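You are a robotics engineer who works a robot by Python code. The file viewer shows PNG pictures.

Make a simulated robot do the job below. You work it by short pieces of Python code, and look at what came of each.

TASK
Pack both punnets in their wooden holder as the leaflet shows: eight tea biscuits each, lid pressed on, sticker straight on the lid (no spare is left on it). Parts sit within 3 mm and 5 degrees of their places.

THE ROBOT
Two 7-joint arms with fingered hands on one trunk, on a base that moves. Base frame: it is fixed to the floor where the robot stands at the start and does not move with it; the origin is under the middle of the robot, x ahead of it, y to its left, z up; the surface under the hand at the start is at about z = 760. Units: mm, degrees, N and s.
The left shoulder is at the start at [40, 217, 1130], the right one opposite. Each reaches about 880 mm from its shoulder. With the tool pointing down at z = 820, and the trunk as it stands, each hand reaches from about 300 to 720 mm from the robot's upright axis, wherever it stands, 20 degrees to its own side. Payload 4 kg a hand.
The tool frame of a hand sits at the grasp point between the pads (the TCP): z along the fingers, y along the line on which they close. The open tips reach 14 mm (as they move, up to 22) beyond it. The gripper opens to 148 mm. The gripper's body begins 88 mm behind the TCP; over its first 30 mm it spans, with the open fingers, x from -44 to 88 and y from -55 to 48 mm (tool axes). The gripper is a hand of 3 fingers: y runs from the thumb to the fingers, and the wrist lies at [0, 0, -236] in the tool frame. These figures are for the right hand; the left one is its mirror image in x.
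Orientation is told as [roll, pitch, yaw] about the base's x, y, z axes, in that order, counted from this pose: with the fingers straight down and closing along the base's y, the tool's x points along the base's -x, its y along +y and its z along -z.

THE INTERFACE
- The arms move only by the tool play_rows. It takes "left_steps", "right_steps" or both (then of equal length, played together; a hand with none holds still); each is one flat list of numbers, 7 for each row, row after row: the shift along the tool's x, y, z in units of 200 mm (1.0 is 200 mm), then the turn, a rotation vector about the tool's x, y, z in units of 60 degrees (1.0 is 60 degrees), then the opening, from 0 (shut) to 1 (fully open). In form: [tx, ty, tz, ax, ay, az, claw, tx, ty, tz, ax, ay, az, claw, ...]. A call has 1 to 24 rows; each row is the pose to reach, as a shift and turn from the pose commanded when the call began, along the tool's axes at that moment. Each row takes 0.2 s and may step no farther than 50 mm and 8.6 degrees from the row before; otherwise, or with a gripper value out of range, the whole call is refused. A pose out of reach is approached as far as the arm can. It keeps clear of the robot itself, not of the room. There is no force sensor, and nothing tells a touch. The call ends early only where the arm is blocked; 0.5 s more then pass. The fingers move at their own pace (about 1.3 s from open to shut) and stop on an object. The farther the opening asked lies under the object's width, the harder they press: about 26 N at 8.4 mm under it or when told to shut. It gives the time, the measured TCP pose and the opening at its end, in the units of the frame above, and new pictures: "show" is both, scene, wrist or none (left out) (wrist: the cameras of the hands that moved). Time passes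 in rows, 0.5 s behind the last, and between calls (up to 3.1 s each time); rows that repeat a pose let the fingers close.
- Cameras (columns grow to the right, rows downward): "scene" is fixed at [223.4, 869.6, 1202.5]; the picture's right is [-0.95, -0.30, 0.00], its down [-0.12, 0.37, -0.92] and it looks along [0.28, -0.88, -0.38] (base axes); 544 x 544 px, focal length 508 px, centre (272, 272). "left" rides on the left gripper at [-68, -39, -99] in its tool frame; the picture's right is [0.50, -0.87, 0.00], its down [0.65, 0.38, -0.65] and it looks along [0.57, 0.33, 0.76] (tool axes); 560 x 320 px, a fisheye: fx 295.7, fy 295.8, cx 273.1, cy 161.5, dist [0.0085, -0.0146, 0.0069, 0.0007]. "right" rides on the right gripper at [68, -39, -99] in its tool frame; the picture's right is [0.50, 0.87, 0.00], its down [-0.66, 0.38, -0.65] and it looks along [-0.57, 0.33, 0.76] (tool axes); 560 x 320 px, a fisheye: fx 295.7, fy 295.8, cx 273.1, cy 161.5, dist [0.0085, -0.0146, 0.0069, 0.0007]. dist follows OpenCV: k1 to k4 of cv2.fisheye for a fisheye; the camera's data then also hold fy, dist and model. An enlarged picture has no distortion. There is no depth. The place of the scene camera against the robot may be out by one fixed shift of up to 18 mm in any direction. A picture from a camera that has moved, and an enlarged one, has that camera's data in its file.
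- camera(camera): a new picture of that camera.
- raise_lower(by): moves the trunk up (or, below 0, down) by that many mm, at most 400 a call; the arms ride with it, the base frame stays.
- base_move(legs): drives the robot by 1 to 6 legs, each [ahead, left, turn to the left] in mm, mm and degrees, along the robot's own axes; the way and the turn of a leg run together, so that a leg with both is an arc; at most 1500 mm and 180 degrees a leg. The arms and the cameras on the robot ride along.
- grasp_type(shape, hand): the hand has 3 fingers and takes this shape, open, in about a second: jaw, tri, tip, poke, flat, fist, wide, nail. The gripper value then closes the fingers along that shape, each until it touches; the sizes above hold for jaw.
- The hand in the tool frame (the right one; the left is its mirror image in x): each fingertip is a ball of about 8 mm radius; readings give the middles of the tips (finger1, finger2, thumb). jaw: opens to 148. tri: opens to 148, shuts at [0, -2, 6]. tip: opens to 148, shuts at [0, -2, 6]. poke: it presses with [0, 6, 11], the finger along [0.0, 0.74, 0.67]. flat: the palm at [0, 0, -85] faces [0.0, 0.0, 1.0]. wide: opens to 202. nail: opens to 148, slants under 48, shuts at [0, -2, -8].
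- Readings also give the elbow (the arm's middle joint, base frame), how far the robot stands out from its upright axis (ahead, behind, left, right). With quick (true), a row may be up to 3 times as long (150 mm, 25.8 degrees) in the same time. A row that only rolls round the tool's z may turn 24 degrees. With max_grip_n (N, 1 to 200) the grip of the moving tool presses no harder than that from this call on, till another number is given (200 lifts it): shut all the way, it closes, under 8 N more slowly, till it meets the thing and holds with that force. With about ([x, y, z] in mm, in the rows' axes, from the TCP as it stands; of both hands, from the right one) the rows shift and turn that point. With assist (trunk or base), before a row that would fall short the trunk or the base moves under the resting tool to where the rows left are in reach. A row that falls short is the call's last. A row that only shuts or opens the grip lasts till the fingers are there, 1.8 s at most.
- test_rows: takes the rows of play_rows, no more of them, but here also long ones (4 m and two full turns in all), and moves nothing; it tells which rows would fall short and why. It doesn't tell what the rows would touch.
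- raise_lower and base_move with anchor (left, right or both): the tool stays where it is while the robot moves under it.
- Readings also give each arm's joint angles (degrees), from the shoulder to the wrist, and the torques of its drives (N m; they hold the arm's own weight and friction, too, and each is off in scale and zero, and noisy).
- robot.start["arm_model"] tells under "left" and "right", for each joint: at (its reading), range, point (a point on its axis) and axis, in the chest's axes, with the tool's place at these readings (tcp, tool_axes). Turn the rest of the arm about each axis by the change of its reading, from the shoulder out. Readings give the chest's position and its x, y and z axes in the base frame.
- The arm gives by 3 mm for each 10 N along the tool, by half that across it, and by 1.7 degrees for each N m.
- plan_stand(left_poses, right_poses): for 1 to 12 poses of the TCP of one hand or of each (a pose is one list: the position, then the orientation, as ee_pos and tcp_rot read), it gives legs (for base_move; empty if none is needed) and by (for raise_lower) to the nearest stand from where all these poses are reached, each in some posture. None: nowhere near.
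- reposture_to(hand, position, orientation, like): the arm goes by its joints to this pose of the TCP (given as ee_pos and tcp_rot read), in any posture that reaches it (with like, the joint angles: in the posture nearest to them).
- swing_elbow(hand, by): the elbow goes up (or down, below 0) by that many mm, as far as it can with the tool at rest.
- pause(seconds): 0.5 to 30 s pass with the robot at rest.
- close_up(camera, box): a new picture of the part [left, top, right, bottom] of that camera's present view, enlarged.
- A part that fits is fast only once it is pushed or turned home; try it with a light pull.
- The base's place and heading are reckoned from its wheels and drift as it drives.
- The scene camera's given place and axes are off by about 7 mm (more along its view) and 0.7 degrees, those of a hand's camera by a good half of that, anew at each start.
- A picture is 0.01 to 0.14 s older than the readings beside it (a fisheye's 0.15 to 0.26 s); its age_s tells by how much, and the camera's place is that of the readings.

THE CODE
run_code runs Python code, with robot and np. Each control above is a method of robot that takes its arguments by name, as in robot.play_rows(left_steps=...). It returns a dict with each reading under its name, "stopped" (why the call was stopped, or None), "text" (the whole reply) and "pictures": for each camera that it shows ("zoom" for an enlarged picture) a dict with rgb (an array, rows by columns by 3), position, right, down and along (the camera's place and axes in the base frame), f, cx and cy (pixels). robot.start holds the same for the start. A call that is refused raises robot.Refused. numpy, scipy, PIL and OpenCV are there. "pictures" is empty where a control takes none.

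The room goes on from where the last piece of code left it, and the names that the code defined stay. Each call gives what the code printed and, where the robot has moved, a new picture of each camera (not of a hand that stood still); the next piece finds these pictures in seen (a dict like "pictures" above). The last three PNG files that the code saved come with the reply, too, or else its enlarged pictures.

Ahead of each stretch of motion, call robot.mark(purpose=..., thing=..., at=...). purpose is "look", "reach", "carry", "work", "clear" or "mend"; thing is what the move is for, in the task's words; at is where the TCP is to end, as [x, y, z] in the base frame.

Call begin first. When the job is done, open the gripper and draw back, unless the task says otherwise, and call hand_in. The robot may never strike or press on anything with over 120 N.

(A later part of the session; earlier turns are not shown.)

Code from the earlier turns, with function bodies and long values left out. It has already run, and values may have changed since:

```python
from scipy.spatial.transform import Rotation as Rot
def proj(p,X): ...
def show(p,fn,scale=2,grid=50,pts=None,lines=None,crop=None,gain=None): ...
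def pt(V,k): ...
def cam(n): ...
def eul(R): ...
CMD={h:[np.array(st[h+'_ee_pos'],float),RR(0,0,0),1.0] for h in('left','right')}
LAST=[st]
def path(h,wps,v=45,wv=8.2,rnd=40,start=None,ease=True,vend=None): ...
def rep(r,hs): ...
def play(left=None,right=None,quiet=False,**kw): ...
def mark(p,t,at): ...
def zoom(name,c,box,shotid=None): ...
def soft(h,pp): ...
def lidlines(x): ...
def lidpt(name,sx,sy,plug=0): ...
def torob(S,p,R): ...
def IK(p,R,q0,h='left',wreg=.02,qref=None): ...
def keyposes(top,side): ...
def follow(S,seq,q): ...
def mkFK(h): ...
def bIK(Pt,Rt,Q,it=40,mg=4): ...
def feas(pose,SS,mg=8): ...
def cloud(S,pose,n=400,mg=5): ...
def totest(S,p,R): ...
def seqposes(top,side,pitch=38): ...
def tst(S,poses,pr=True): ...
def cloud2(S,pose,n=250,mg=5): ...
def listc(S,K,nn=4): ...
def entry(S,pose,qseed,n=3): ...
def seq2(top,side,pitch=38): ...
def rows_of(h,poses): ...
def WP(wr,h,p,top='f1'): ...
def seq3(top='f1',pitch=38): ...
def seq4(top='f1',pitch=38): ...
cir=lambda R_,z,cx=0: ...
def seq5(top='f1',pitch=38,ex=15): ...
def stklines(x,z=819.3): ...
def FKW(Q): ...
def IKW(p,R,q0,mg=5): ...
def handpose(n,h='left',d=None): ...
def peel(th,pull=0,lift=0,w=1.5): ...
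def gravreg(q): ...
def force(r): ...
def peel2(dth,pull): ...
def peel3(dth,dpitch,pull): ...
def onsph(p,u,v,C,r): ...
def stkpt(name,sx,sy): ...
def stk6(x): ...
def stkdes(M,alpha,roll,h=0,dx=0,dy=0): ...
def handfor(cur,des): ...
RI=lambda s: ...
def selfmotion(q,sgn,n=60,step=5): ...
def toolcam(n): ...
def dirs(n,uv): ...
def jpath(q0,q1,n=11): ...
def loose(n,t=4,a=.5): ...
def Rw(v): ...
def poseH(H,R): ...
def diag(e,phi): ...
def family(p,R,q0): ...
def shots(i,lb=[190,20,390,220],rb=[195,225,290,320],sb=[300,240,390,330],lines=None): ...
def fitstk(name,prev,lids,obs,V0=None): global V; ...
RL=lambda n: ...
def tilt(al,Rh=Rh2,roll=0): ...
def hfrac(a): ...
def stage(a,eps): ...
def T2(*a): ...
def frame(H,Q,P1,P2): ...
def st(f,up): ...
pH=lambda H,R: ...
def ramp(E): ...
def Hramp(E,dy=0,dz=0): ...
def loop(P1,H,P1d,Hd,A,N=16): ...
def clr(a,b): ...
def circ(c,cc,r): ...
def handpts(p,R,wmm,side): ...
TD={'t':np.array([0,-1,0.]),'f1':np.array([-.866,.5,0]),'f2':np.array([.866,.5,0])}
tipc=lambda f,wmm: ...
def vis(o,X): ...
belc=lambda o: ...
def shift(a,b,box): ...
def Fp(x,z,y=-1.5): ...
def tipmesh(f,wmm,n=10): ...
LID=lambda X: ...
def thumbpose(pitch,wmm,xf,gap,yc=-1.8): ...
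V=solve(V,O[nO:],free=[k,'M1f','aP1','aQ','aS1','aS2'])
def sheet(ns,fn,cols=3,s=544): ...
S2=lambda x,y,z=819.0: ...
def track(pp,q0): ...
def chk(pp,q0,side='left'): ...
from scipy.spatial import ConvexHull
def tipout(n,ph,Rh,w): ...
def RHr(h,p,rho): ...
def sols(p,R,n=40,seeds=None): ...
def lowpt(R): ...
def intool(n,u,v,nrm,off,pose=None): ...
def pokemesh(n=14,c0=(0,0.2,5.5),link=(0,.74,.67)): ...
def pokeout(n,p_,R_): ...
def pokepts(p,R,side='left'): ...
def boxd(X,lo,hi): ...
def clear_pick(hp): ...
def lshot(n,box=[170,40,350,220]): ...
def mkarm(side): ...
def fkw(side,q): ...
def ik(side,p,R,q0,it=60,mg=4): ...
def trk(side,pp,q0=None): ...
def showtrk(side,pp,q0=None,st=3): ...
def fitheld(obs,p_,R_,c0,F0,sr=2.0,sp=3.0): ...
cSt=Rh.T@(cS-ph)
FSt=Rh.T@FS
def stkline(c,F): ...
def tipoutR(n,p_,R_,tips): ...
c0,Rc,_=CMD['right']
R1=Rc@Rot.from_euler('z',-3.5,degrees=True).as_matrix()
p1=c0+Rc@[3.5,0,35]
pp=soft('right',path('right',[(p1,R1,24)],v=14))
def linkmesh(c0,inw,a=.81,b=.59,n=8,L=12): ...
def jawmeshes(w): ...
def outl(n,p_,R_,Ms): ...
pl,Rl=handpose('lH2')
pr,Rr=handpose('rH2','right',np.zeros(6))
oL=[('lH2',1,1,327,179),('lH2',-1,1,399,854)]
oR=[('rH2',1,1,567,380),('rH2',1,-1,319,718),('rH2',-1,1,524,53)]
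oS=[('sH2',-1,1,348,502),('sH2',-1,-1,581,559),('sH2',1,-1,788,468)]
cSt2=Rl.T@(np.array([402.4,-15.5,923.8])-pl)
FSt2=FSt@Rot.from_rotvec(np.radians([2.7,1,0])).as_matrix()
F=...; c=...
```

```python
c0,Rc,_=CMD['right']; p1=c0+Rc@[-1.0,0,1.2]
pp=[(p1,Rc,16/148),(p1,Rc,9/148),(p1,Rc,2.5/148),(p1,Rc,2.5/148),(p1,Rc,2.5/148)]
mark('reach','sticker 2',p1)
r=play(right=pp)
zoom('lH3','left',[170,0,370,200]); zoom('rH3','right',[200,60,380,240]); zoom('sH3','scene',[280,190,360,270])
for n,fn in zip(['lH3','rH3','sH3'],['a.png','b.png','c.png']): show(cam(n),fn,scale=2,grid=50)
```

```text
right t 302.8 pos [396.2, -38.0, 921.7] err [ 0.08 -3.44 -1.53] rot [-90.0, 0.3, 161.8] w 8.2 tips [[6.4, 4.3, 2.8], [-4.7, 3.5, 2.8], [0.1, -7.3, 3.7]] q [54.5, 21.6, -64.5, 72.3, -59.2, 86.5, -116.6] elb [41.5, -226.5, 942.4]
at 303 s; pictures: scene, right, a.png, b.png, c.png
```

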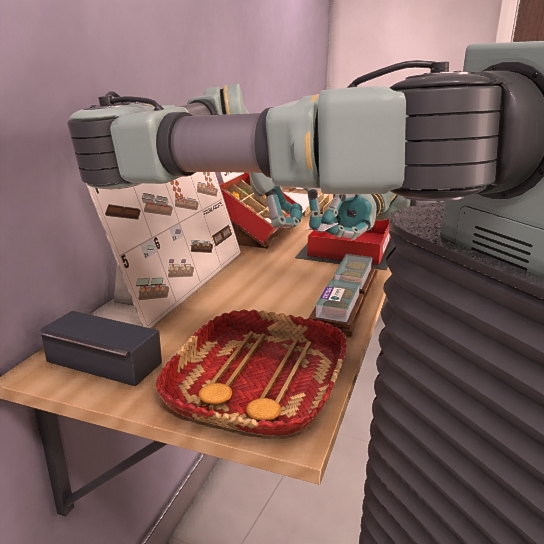

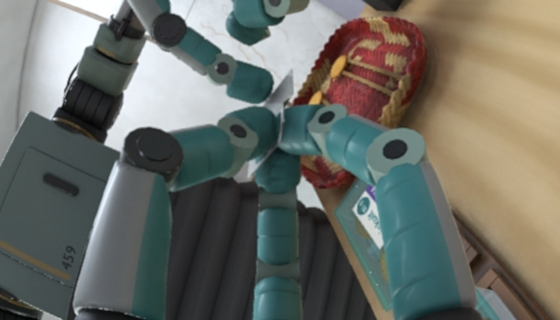

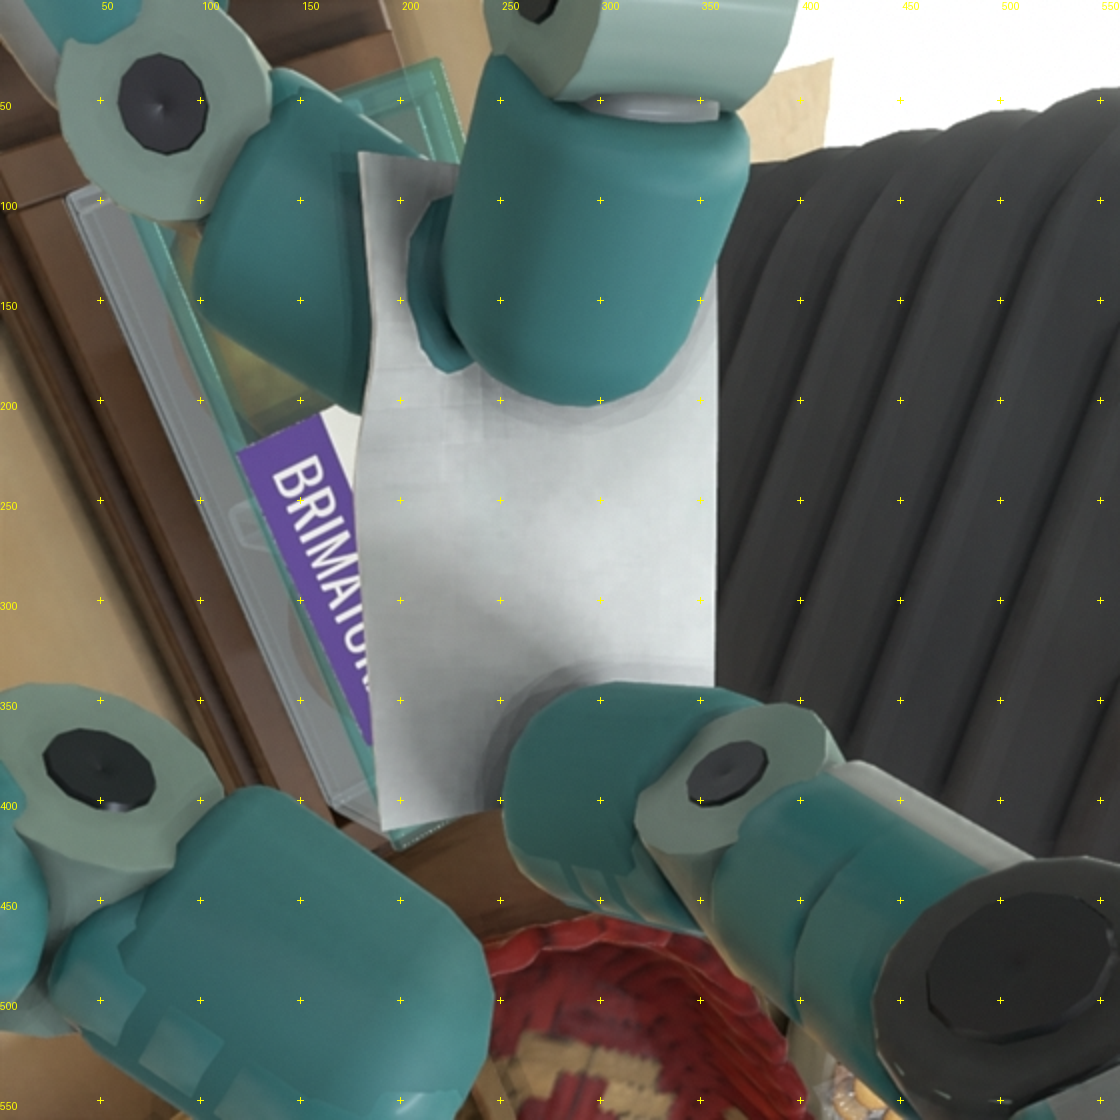

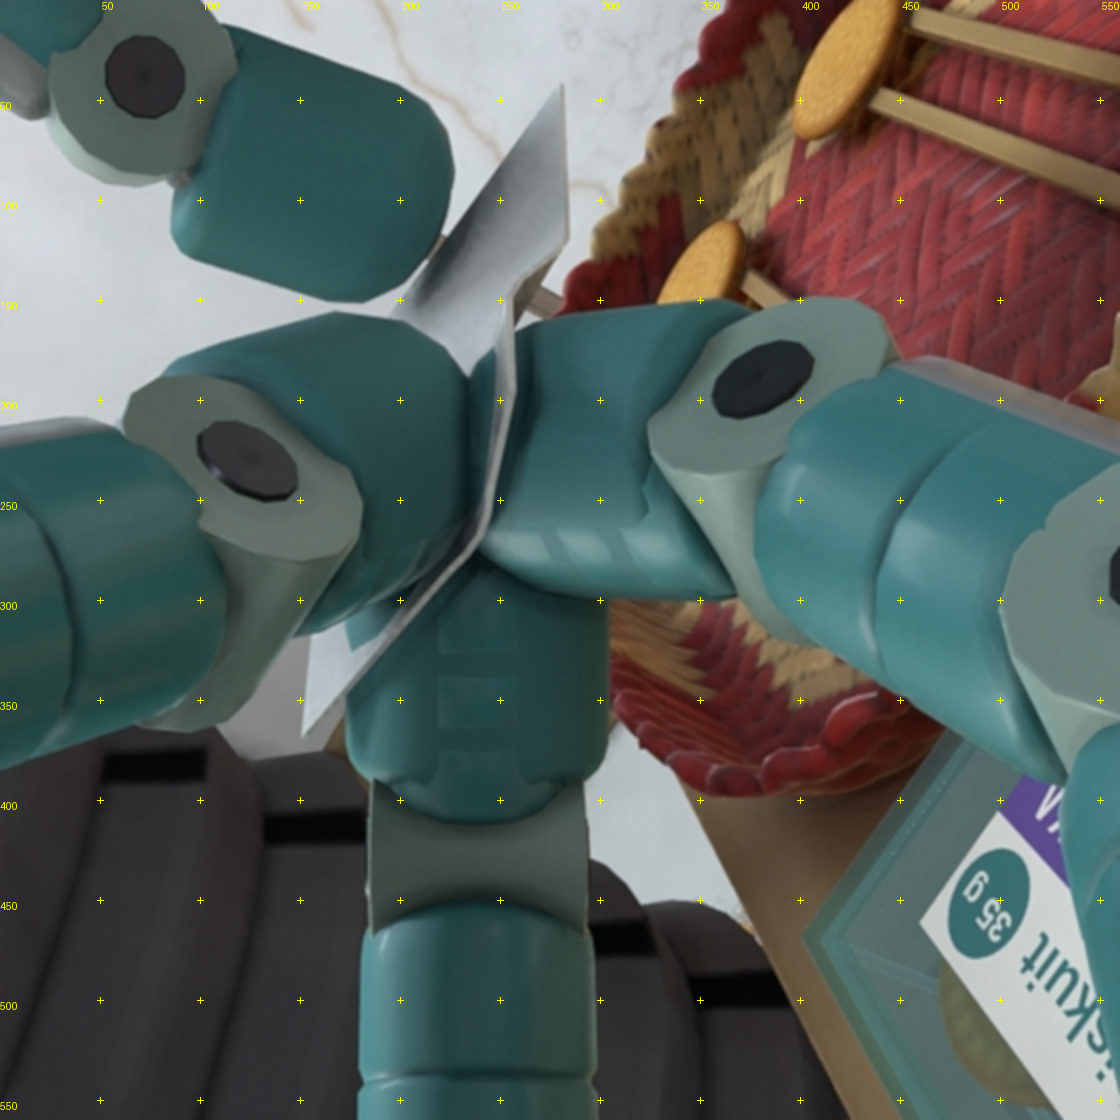

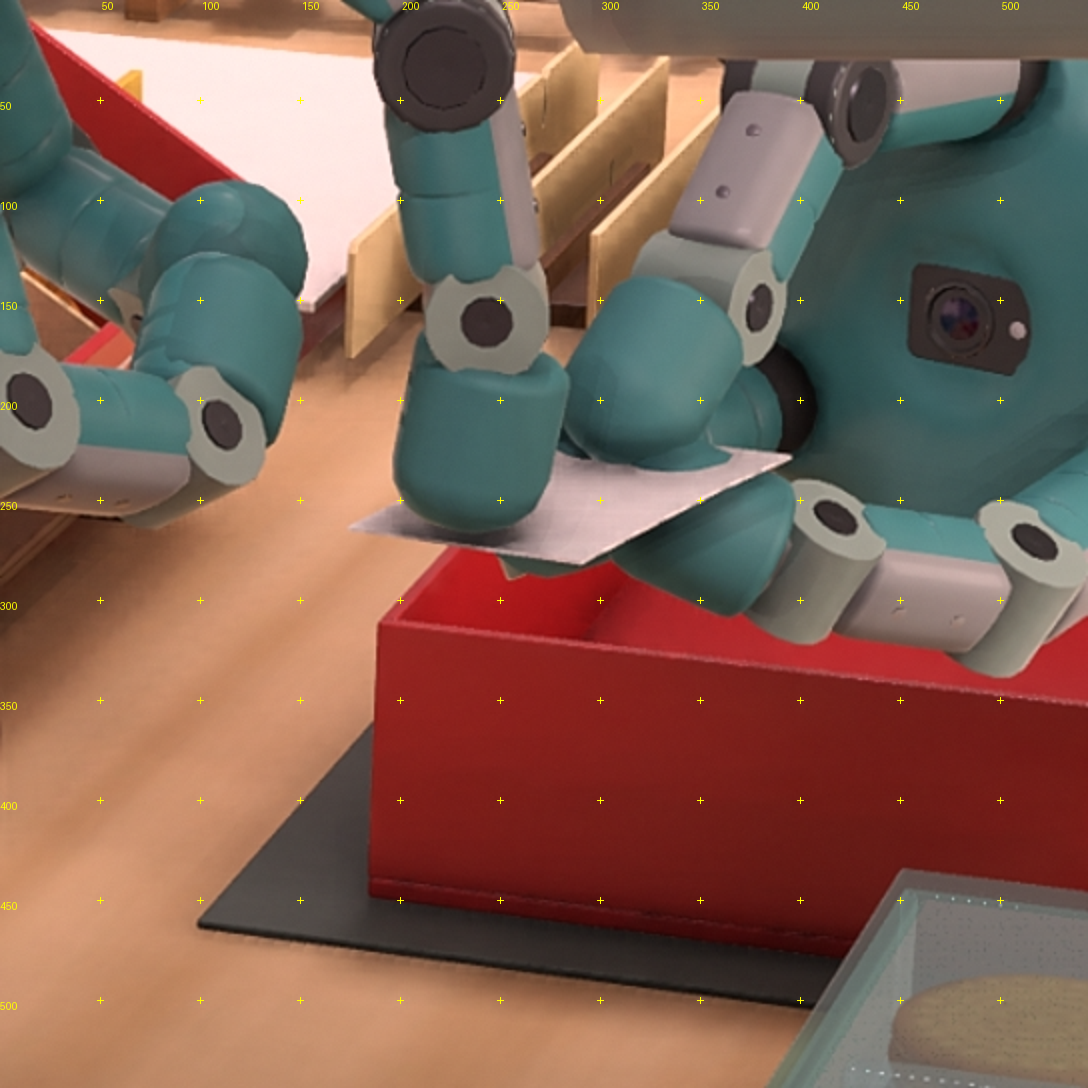

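```python
c0,Rc,_=CMD['left']; dirn=CMD['right'][1][:,2]*np.cos(np.radians(14))+np.array([0,0,1.])*np.sin(np.radians(14))
pp=[(c0+dirn*s,Rc,0.0) for s in (2,4.5,7.5,11,15,15)]
mark('clear','sticker 2',pp[-1][0])
r=play(left=pp); rep(r,['right'])
zoom('lH4','left',[170,0,370,200]); zoom('rH4','right',[200,60,380,240]); zoom('sH4','scene',[280,190,360,270])
for n,fn in zip(['lH4','rH4','sH4'],['a.png','b.png','c.png']): show(cam(n),fn,scale=2,grid=50)
```

```text
left t 304.2 pos [420.6, 21.9, 941.7] err [ 0.16 -1.28  0.69] rot [-38.7, 0.2, -74.8] w 0.0 tips [[-17.0, 9.0, -32.8], [16.1, 9.3, -32.6], [-0.3, -0.3, 5.6]] q [83.4, 45.5, -81.8, 101.7, -86.8, 93.3, -95.1] elb [575.8, 341.0, 1106.4]
right t 304.2 pos [396.2, -37.8, 921.8] err [ 0.08 -3.24 -1.43] rot [-90.0, 0.3, 161.8] w 8.3 tips [[6.4, 4.3, 2.8], [-4.7, 3.5, 2.8], [0.1, -7.3, 3.7]] q [54.5, 21.6, -64.5, 72.3, -59.2, 86.5, -116.6] elb [41.5, -226.5, 942.4]
at 304 s; pictures: scene, left, a.png, b.png, c.png
```

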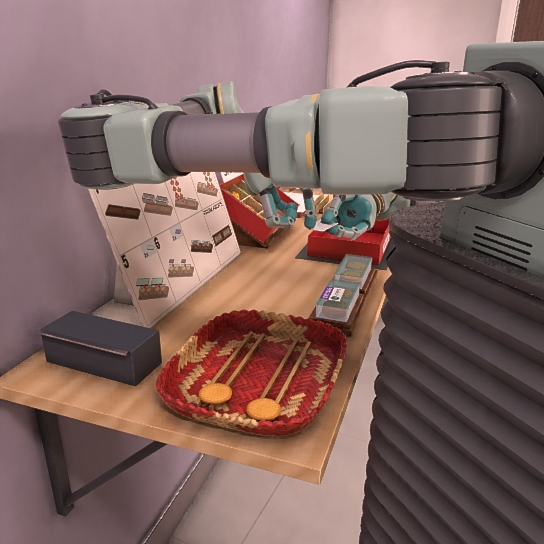

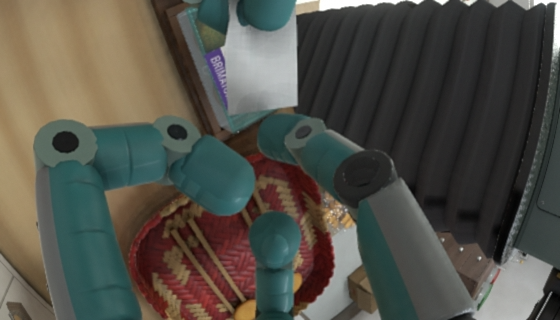

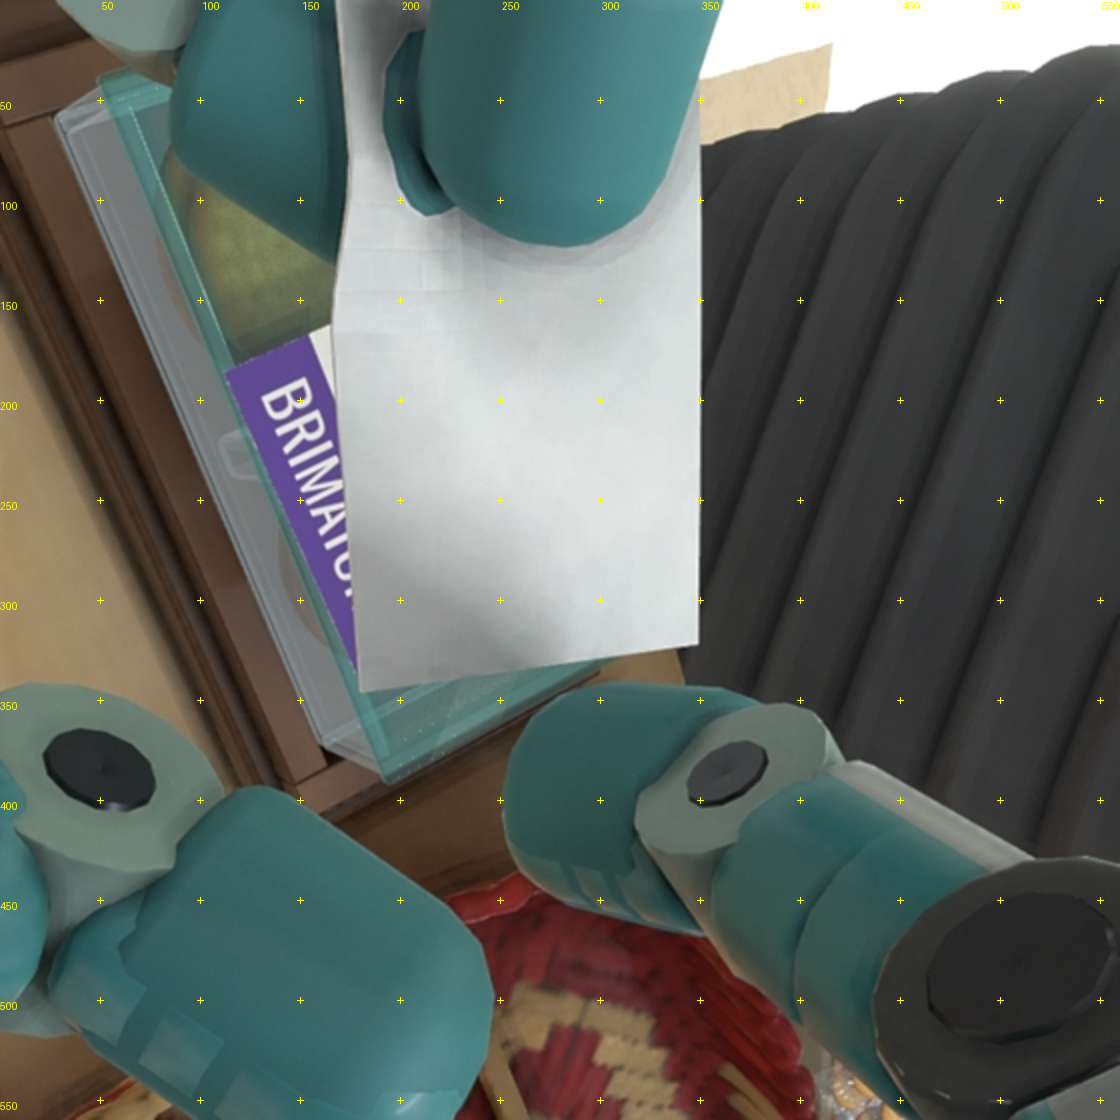

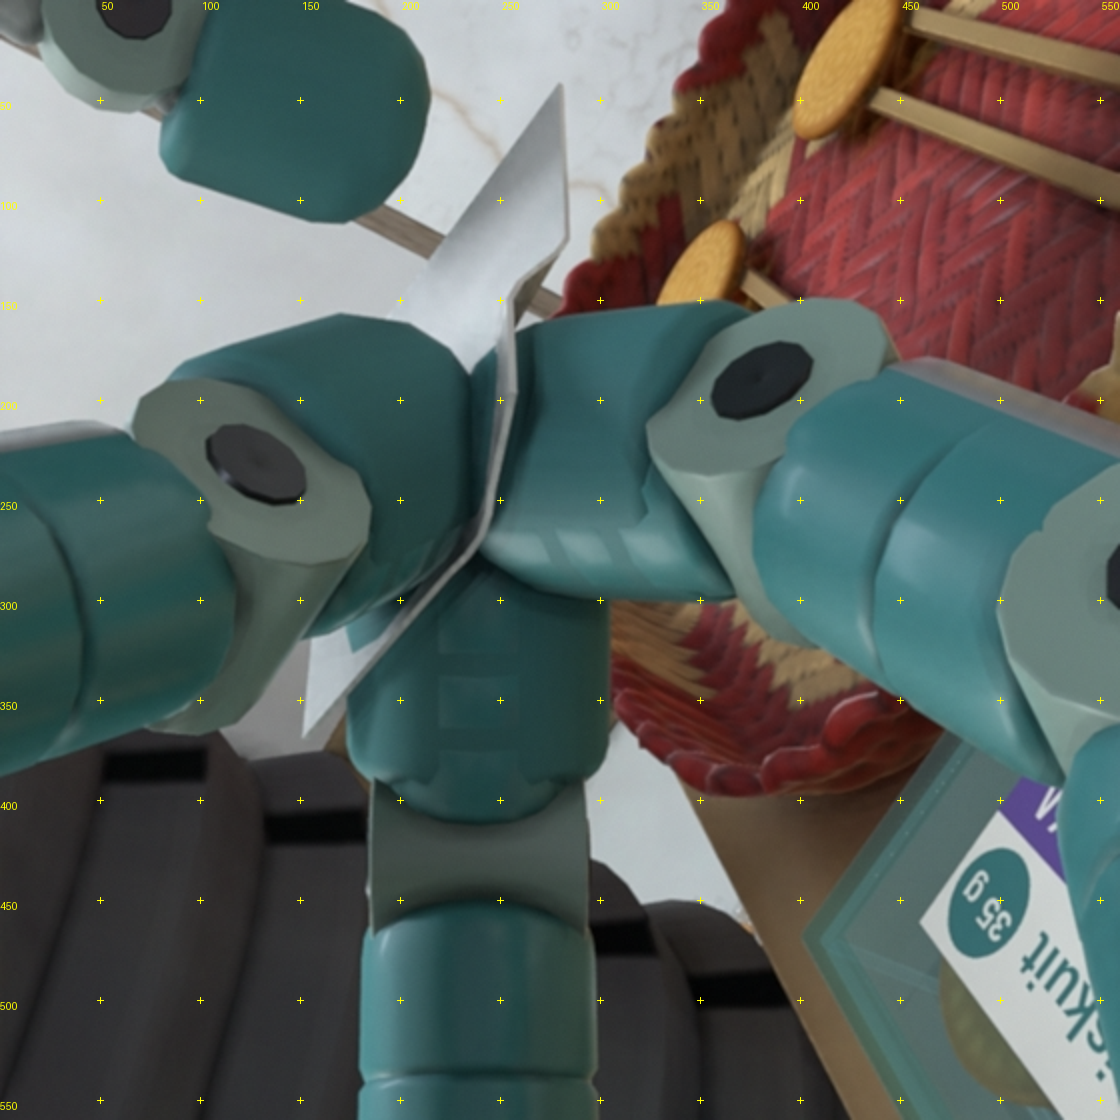

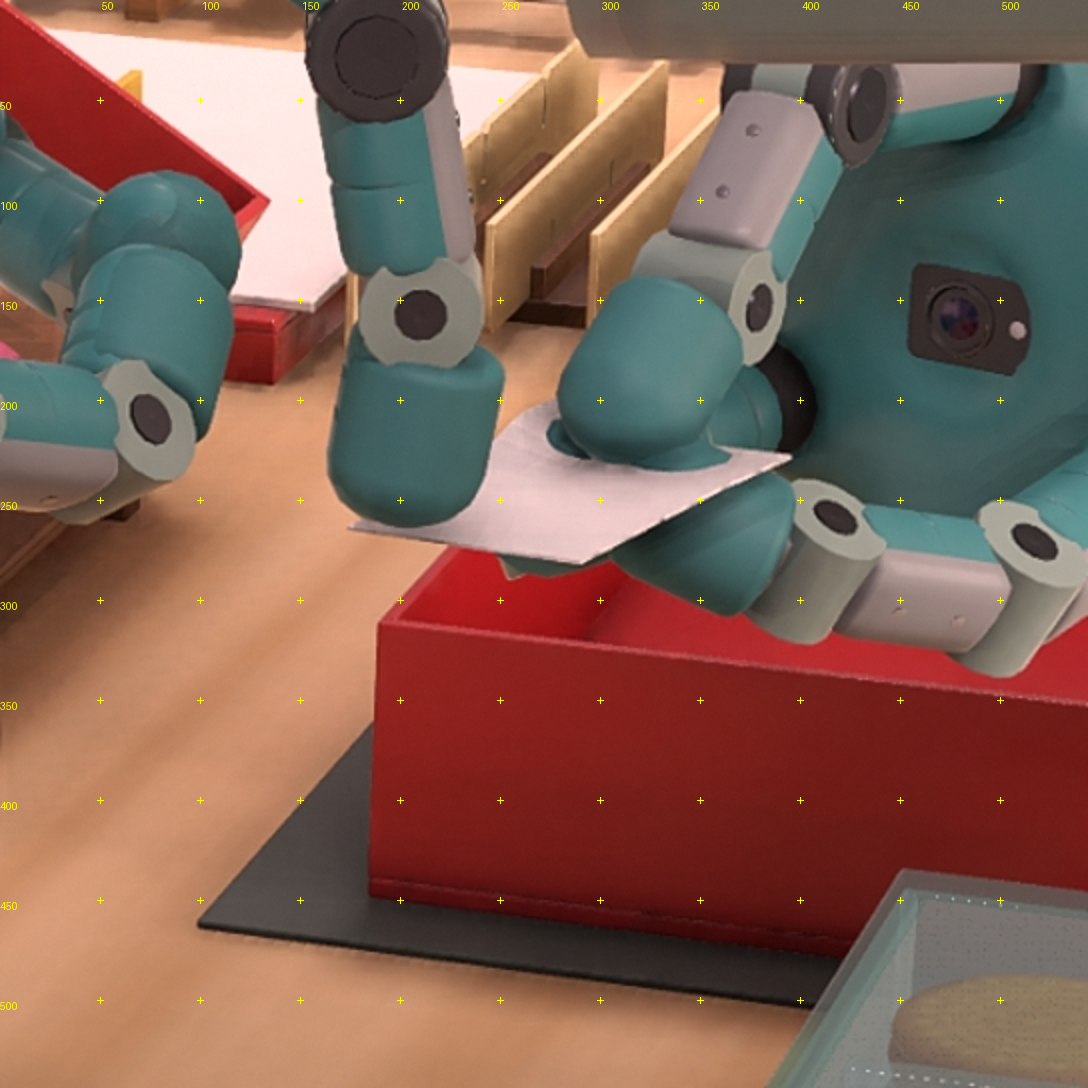

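```python
pr,Rr=handpose('rH4','right',np.zeros(6)); pl,Rl=handpose('lH4')
def tri(*a): x,e=T2(*a); return x,e
A1,e=T2(('lH4',361,692),('sH4',348,527)); print(A1,e,Rr.T@(A1-pr))
A1b,e=T2(('lH4',361,692),('rH4',561,84)); print(A1b,e,Rr.T@(A1b-pr))
A2,e=T2(('lH4',699,644),('sH4',581,564)); print(A2,e,Rr.T@(A2-pr),np.linalg.norm(A1-A2))
A3,e=T2(('rH4',303,738),('sH4',792,457)); print(A3,e,Rr.T@(A3-pr))
A4,e=T2(('lH4',332,330),('rH4',569,240)); print(A4,e,Rr.T@(A4-pr))
c,F=fitheld([('lH4',-1,1,361,692),('lH4',-1,-1,699,644),('lH4',-1/3*-1+0,1,349,158)][:2]+[('rH4',-1,1,561,84)],pr,Rr,Rr.T@(np.array([402,-17,923.])-pr),Rr.T@F,sr=6,sp=4)
print((Rr.T@F).round(3),Rr.T@(c-pr))
show(cam('lH4'),'a.png',scale=2,grid=50,lines=stkline(c,F)); show(cam('rH4'),'b.png',scale=2,grid=50,lines=stkline(c,F))
```

```text
[425.56   7.59 920.25] [2.0, 2.0] [17.94  1.19 51.6 ]
[426.46   8.45 919.5 ] [0.8, 0.8] [18.54  1.94 52.69]
[390.93  19.57 922.44] [1.4, 1.4] [-18.7   -0.88  52.34] 36.70348160812831
[373.22 -32.88 923.79] [0.5, 0.5] [-19.4   -2.46  -3.02]
[416.77 -20.74 920.38] [0.7, 0.7] [18.31  0.93 21.94]
[-2.72  1.72  4.91 -5.52 -1.95 -0.36] res [ 5.9 -1.9 -0.  -0.   4.7 -3.7]
[[-0.01  1.    0.08]
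 [-0.02  0.08 -1.  ]
 [-1.   -0.01  0.02]] [ 0.38  0.08 25.87]
at 304 s; pictures: a.png, b.png
```

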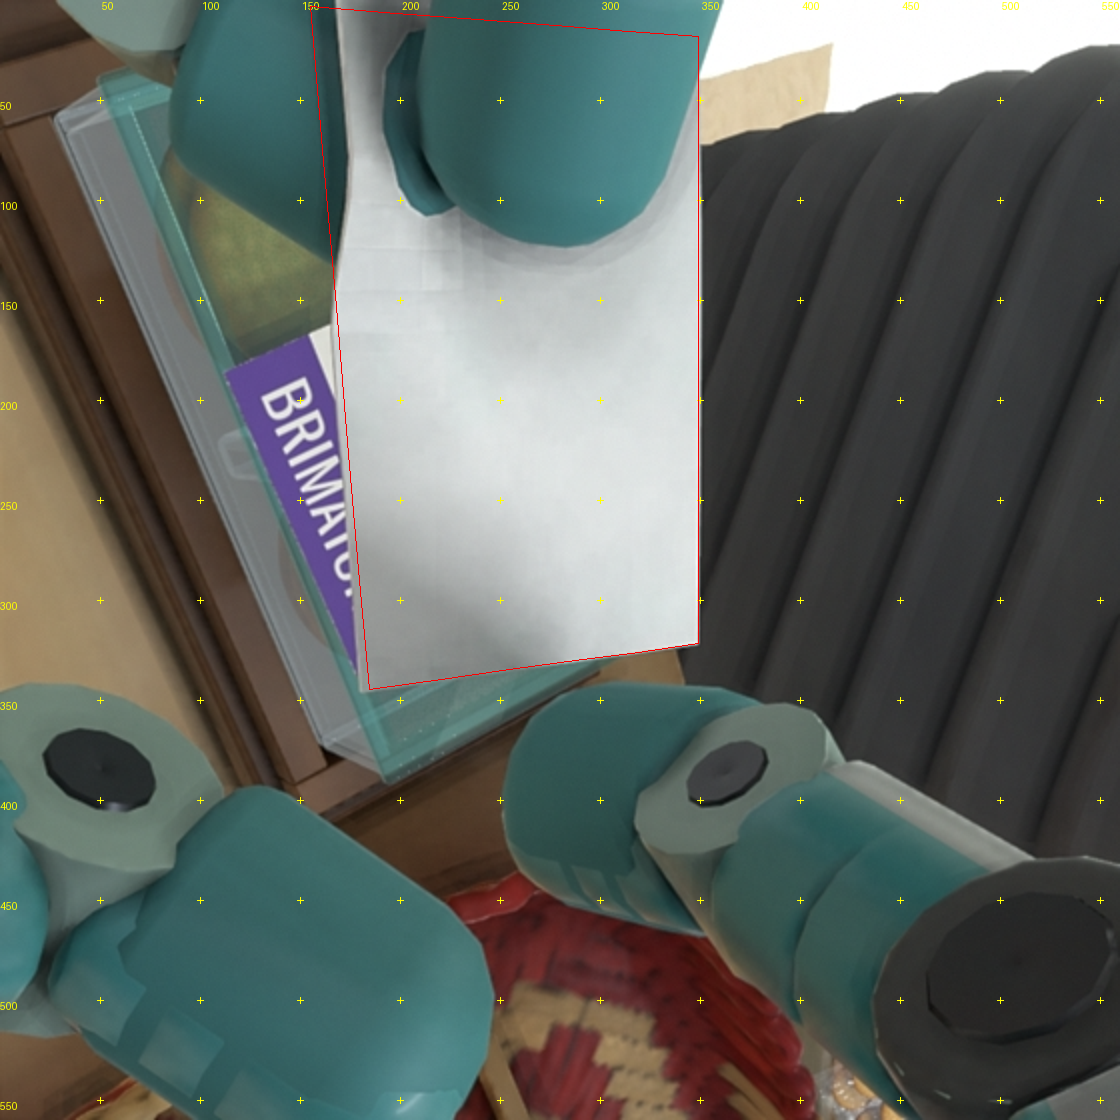

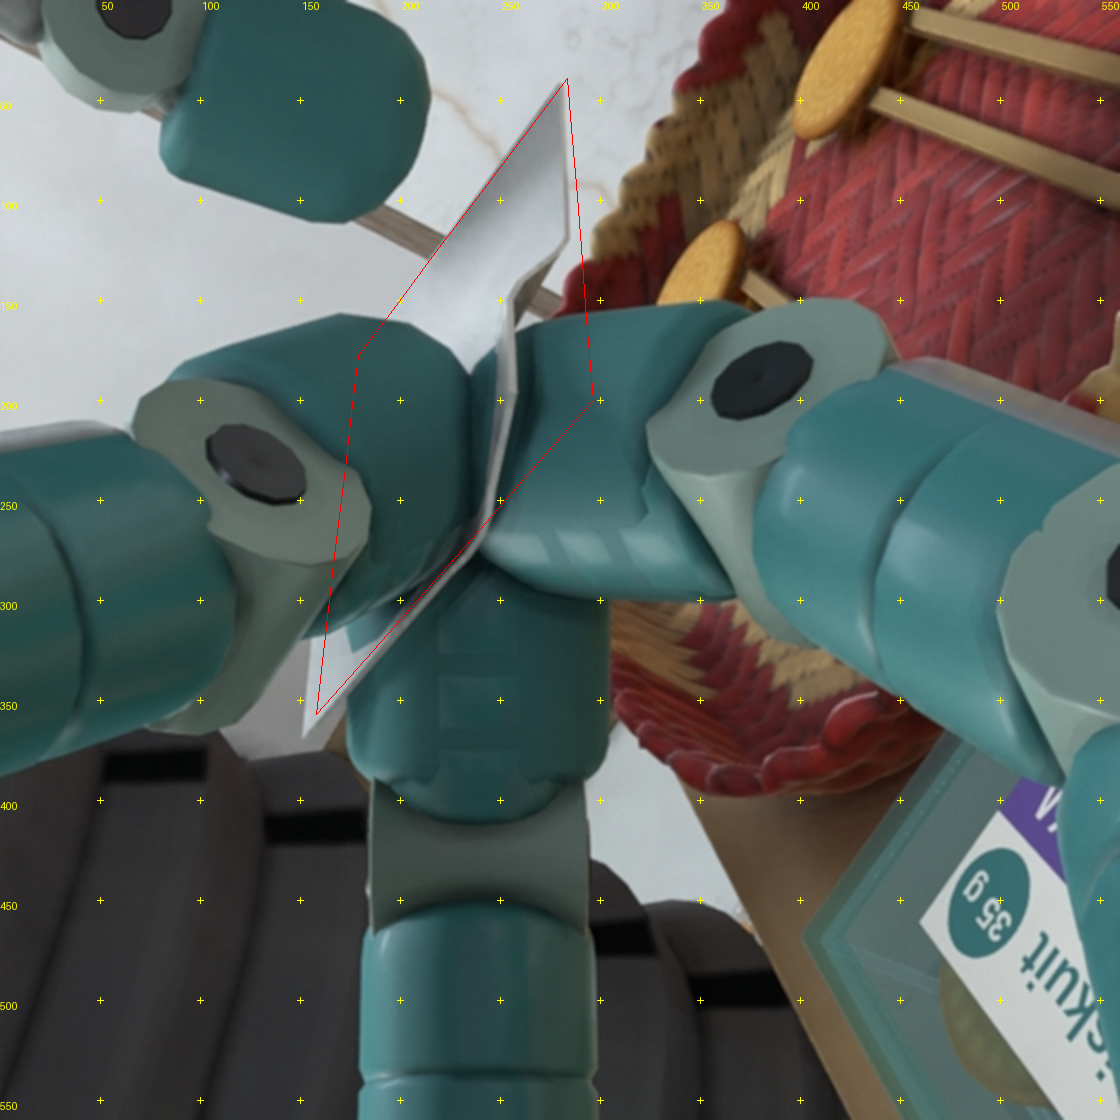

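```python
# sticker frame in the right tool: E far direction, N glue normal
Et=np.array([0.005,0.02,1.]); Et/=np.linalg.norm(Et); Nt=np.array([0.075,-1,0.02]); Nt-=Et*(Nt@Et); Nt/=np.linalg.norm(Nt); Gt=np.stack([Et,np.cross(Nt,Et),Nt],1); et=np.array([0.,0.5,52.5])
def layR(head,th,Gt):
    h,t=np.radians([head,th]); E=np.array([np.cos(h)*np.cos(t),np.sin(h)*np.cos(t),-np.sin(t)]); N=-np.array([np.cos(h)*np.sin(t),np.sin(h)*np.sin(t),np.cos(t)])
    return np.stack([E,np.cross(N,E),N],1)@Gt.T
M2=V['M2']; ax2=np.array([np.cos(np.radians(90+M2[3])),np.sin(np.radians(90+M2[3])),0]); print(M2,ax2)
edge2=np.array(M2[:3])+27*ax2
RLay=layR(90+M2[3],42,Gt); BR=np.array([-2,-2,-1.])
pS=edge2+[0,0,13]-RLay@et-BR; print(pS,eul(RLay))
ppR=soft('right',path('right',[((385,-70,920),RHr(76,10,60),None),((368,-110,905),RHr(83,28,125),None),(pS+[0,0,22],RLay,None),(pS,RLay,None)],wv=8.2,rnd=15))
RL3=RHr(-132,52,0); tipS=np.array([360,-88,838.]); pL3=tipS-lowpt(RL3)
ppL=soft('left',path('left',[((430,20,925),RHr(-155,52,0),None),(pL3+[10,18,30],RL3,None),(pL3,RL3,None)],v=9,wv=3))
print(len(ppR),len(ppL))
showtrk('right',ppR,st=4); showtrk('left',ppL,st=6)
n=max(len(ppL),len(ppR)); A_=ppL+[ppL[-1]]*(n-len(ppL)); B_=ppR+[ppR[-1]]*(n-len(ppR))
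def withstk(b): 
    h=handpts(b[0],b[1],b[2]*148,'right'); s=np.array([np.r_[b[0]+b[1]@[x,0,z],1] for x in(-18,0,18) for z in (20,36,52)]); return np.r_[h,s]
print([round(clr(pokepts(a[0],a[1]),withstk(b))) for a,b in zip(A_,B_)])
print([round((lambda h:(h[:,2]-h[:,3]).min())(withstk(b))) for b in B_])
```

```text
[ 353.45 -140.48  804.75   -0.     -0.     -1.3 ] [0. 1. 0.]
[ 355.15 -150.14  854.27] [46.79 -3.38  2.66]
26 28
0 [395 -37 923] [  55   22  -65   72  -58   86 -113] e0.0 elb [  45 -231  947] wr [ 322 -261  925]
4 [390 -55 921] [ 61  24 -71  72 -57  87 -83] e0.0 elb [  45 -248  977] wr [ 321 -279  947]
8 [383 -74 918] [ 68  25 -79  68 -56  91 -56] e0.0 elb [  53 -260 1010] wr [ 326 -298  966]
12 [375 -93 911] [ 75  26 -88  69 -57  91 -25] e0.0 elb [  54 -272 1049] wr [ 327 -307  997]
16 [ 366 -115  901] [ 82  24 -97  64 -59  97   0] e0.0 elb [  74 -270 1082] wr [ 341 -319 1017]
20 [ 358 -141  883] [  87   23 -106   63  -61   96   29] e0.0 elb [  83 -268 1111] wr [ 346 -322 1034]
24 [ 355 -150  854] [  87   20 -110   58  -63   97   37] e0.0 elb [  97 -260 1106] wr [ 354 -322 1015]
25 [ 355 -150  854] [  87   20 -110   58  -63   97   37] e0.0 elb [  97 -260 1106] wr [ 354 -322 1015]
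0 [422  23 939] [ 84  45 -82 101 -87  93 -94] e0.0 elb [ 581  342 1103] wr [ 562   64 1124]
6 [423  12 922] [ 80  47 -80 106 -90  84 -78] e0.0 elb [ 580  357 1088] wr [ 552   80 1108]
12 [402 -23 903] [ 77  44 -80 109 -97  75 -61] e0.0 elb [ 576  337 1071] wr [ 519   64 1088]
18 [379 -57 882] [  74   39  -81  111 -106   69  -43] e0.0 elb [ 570  310 1053] wr [ 481   46 1068]
24 [367 -78 857] [  72   36  -82  109 -112   66  -37] e0.0 elb [ 562  291 1036] wr [ 464   29 1043]
27 [365 -82 851] [  71   35  -82  108 -112   66  -37] e0.0 elb [ 560  288 1033] wr [ 462   26 1037]
[5, 7, 11, 15, 18, 20, 21, 21, 19, 14, 9, 7, 6, 5, 5, 4, 5, 6, 10, 16, 23, 33, 37, 38, 34, 30, 28, 28]
[874, 876, 877, 874, 871, 869, 868, 868, 869, 868, 865, 862, 861, 860, 860, 861, 862, 858, 854, 849, 844, 835, 829, 819, 817, 817, 817, 817]
at 304 s; pictures: none, as the robot has not moved
```

```python
hd2=90+M2[5]; ax2=np.array([np.cos(np.radians(hd2)),np.sin(np.radians(hd2)),0]); edge2=np.array(M2[:3])+27*ax2
RLay=layR(hd2,42,Gt); pS=edge2+[0,0,13]-RLay@et-BR; print(edge2,pS,eul(RLay))
ppR=soft('right',path('right',[((383,-75,918),RHr(76,10,60),None),((366,-118,900),RHr(83,28,125),None),(pS+[0,0,22],RLay,None),(pS,RLay,None)],wv=8.2,rnd=15))
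ppL=soft('left',path('left',[((428,38,935),RHr(-153,52,0),None),((410,5,905),RHr(-142,52,0),None),(pL3+[8,14,22],RL3,None),(pL3,RL3,None)],v=10.5,wv=2.2,rnd=25))
print(len(ppR),len(ppL))
n=max(len(ppL),len(ppR)); A_=ppL+[ppL[-1]]*(n-len(ppL)); B_=ppR+[ppR[-1]]*(n-len(ppR))
print([round(clr(pokepts(a[0],a[1]),withstk(b))) for a,b in zip(A_,B_)])
mark('carry','sticker 2',pS)
r=play(left=ppL,right=ppR)
def shots3(i,lb=[170,0,370,200],rb=[200,40,380,220],sb=[315,225,395,305]):
    zoom('l'+i,'left',lb); zoom('r'+i,'right',rb); zoom('s'+i,'scene',sb)
    for n,fn in zip('lrs',['a.png','b.png','c.png']): show(cam(n+i),fn,scale=2,grid=50)
shots3('Y1')
```

```text
[ 354.06 -113.49  804.75] [ 354.88 -150.13  854.27] [46.79 -3.38  1.36]
26 27
[7, 13, 20, 28, 35, 40, 44, 45, 45, 43, 41, 39, 37, 34, 33, 31, 29, 28, 28, 28, 31, 35, 35, 35, 31, 28, 28]
left t 311.2 pos [365.2, -82.9, 851.5] err [ 0.25 -0.99  0.5 ] rot [-37.9, 0.2, -41.8] w 0.0 tips [[-17.0, 9.0, -32.8], [16.1, 9.3, -32.6], [-0.3, -0.3, 5.6]] q [71.4, 35.8, -82.9, 109.5, -111.8, 64.3, -35.8] elb [558.6, 292.5, 1036.2]
right t 311.2 pos [352.9, -152.3, 854.1] err [-1.98 -2.17 -0.17] rot [46.8, -3.4, 1.5] w 8.2 tips [[6.4, 4.3, 2.8], [-4.7, 3.5, 2.8], [0.1, -7.3, 3.7]] q [87.0, 21.2, -110.1, 60.9, -62.7, 94.6, 39.6] elb [85.9, -264.2, 1106.0]
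at 311 s; pictures: scene, right, left, a.png, b.png, c.png
```

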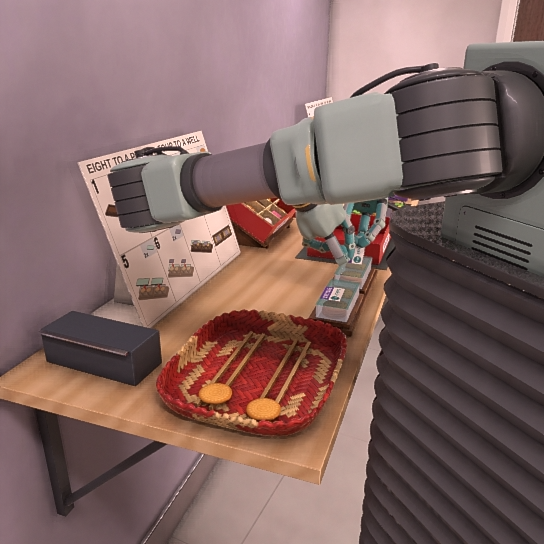

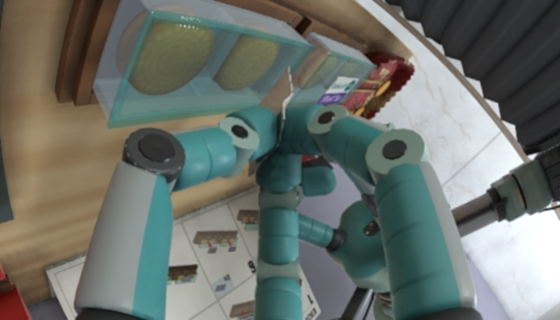

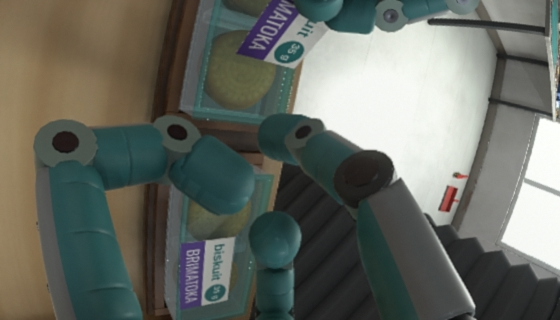

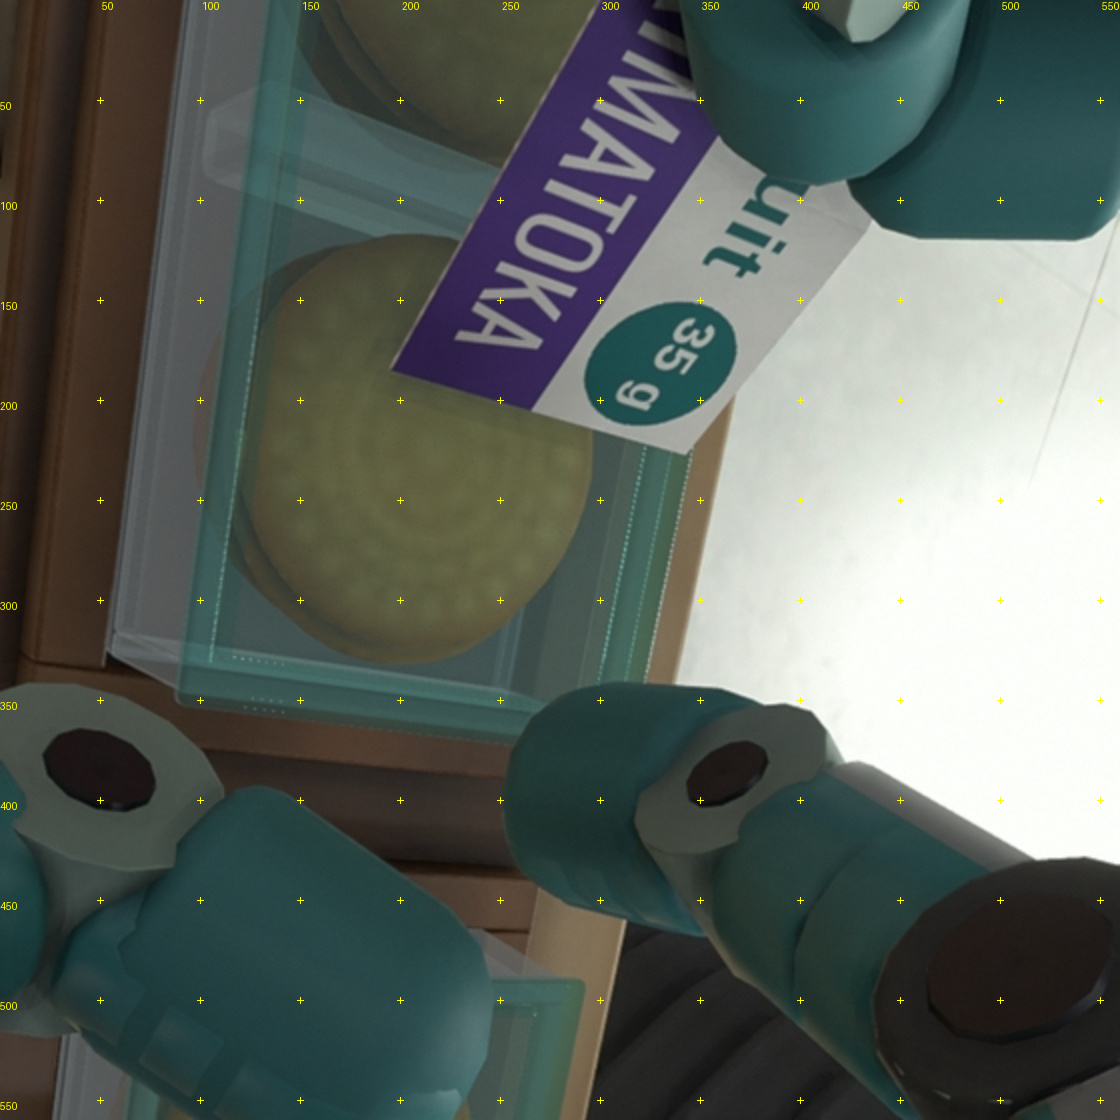

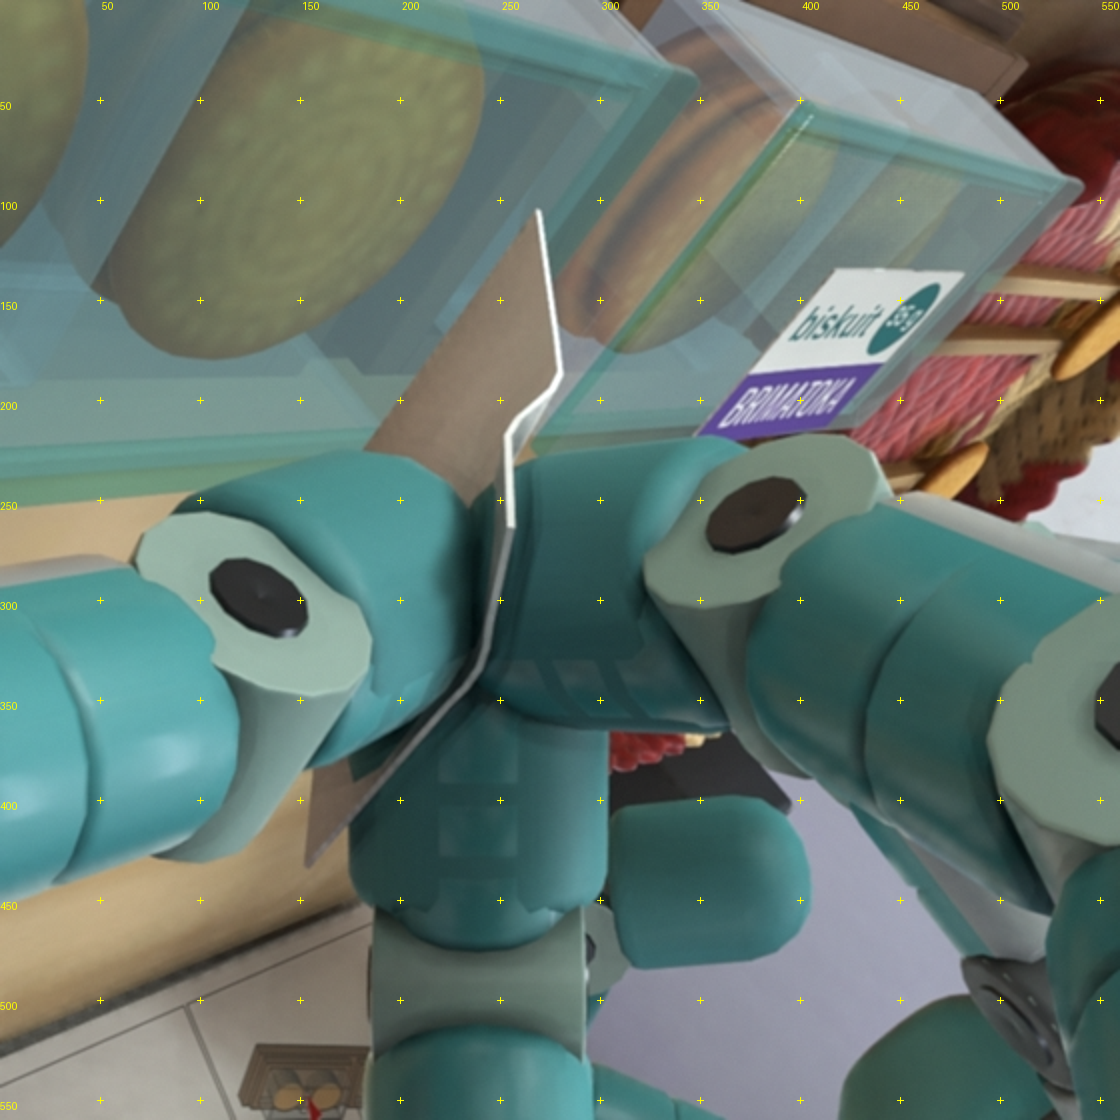

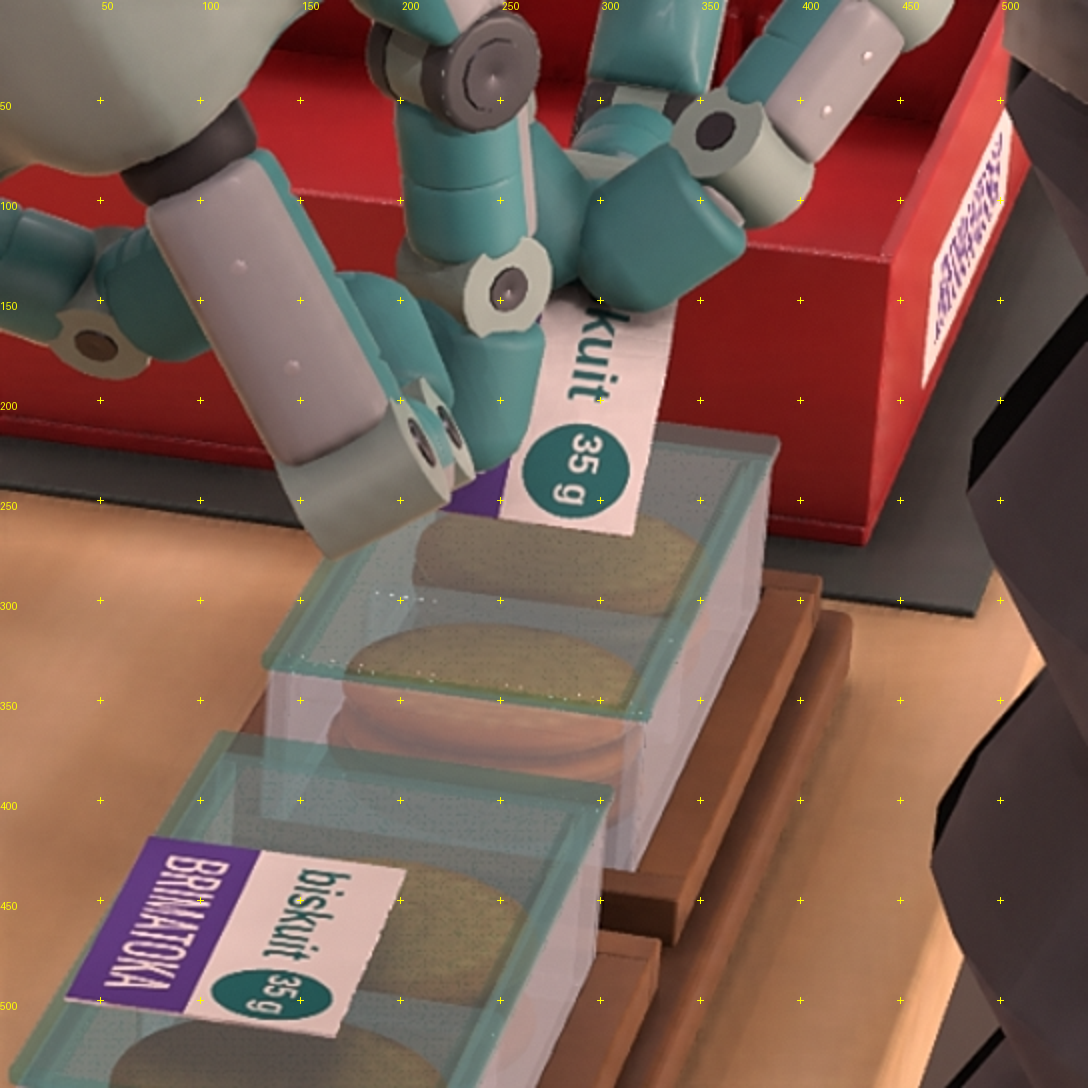

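```python
zoom('rY1w','right',[90,0,400,200])
for n,fn in zip(['lY1','rY1w','sY1'],['a.png','b.png','c.png']): show(cam(n),fn,scale=2,grid=50,lines=lidlines('M2')+lidlines('M1f') if 0 else [[pt(V,lidpt(m,sx,sy)) for sx,sy in[(1,1),(-1,1),(-1,-1),(1,-1),(1,1)]] for m in('M2','M1f')])
```

```text
at 311 s; pictures: a.png, b.png, c.png
```

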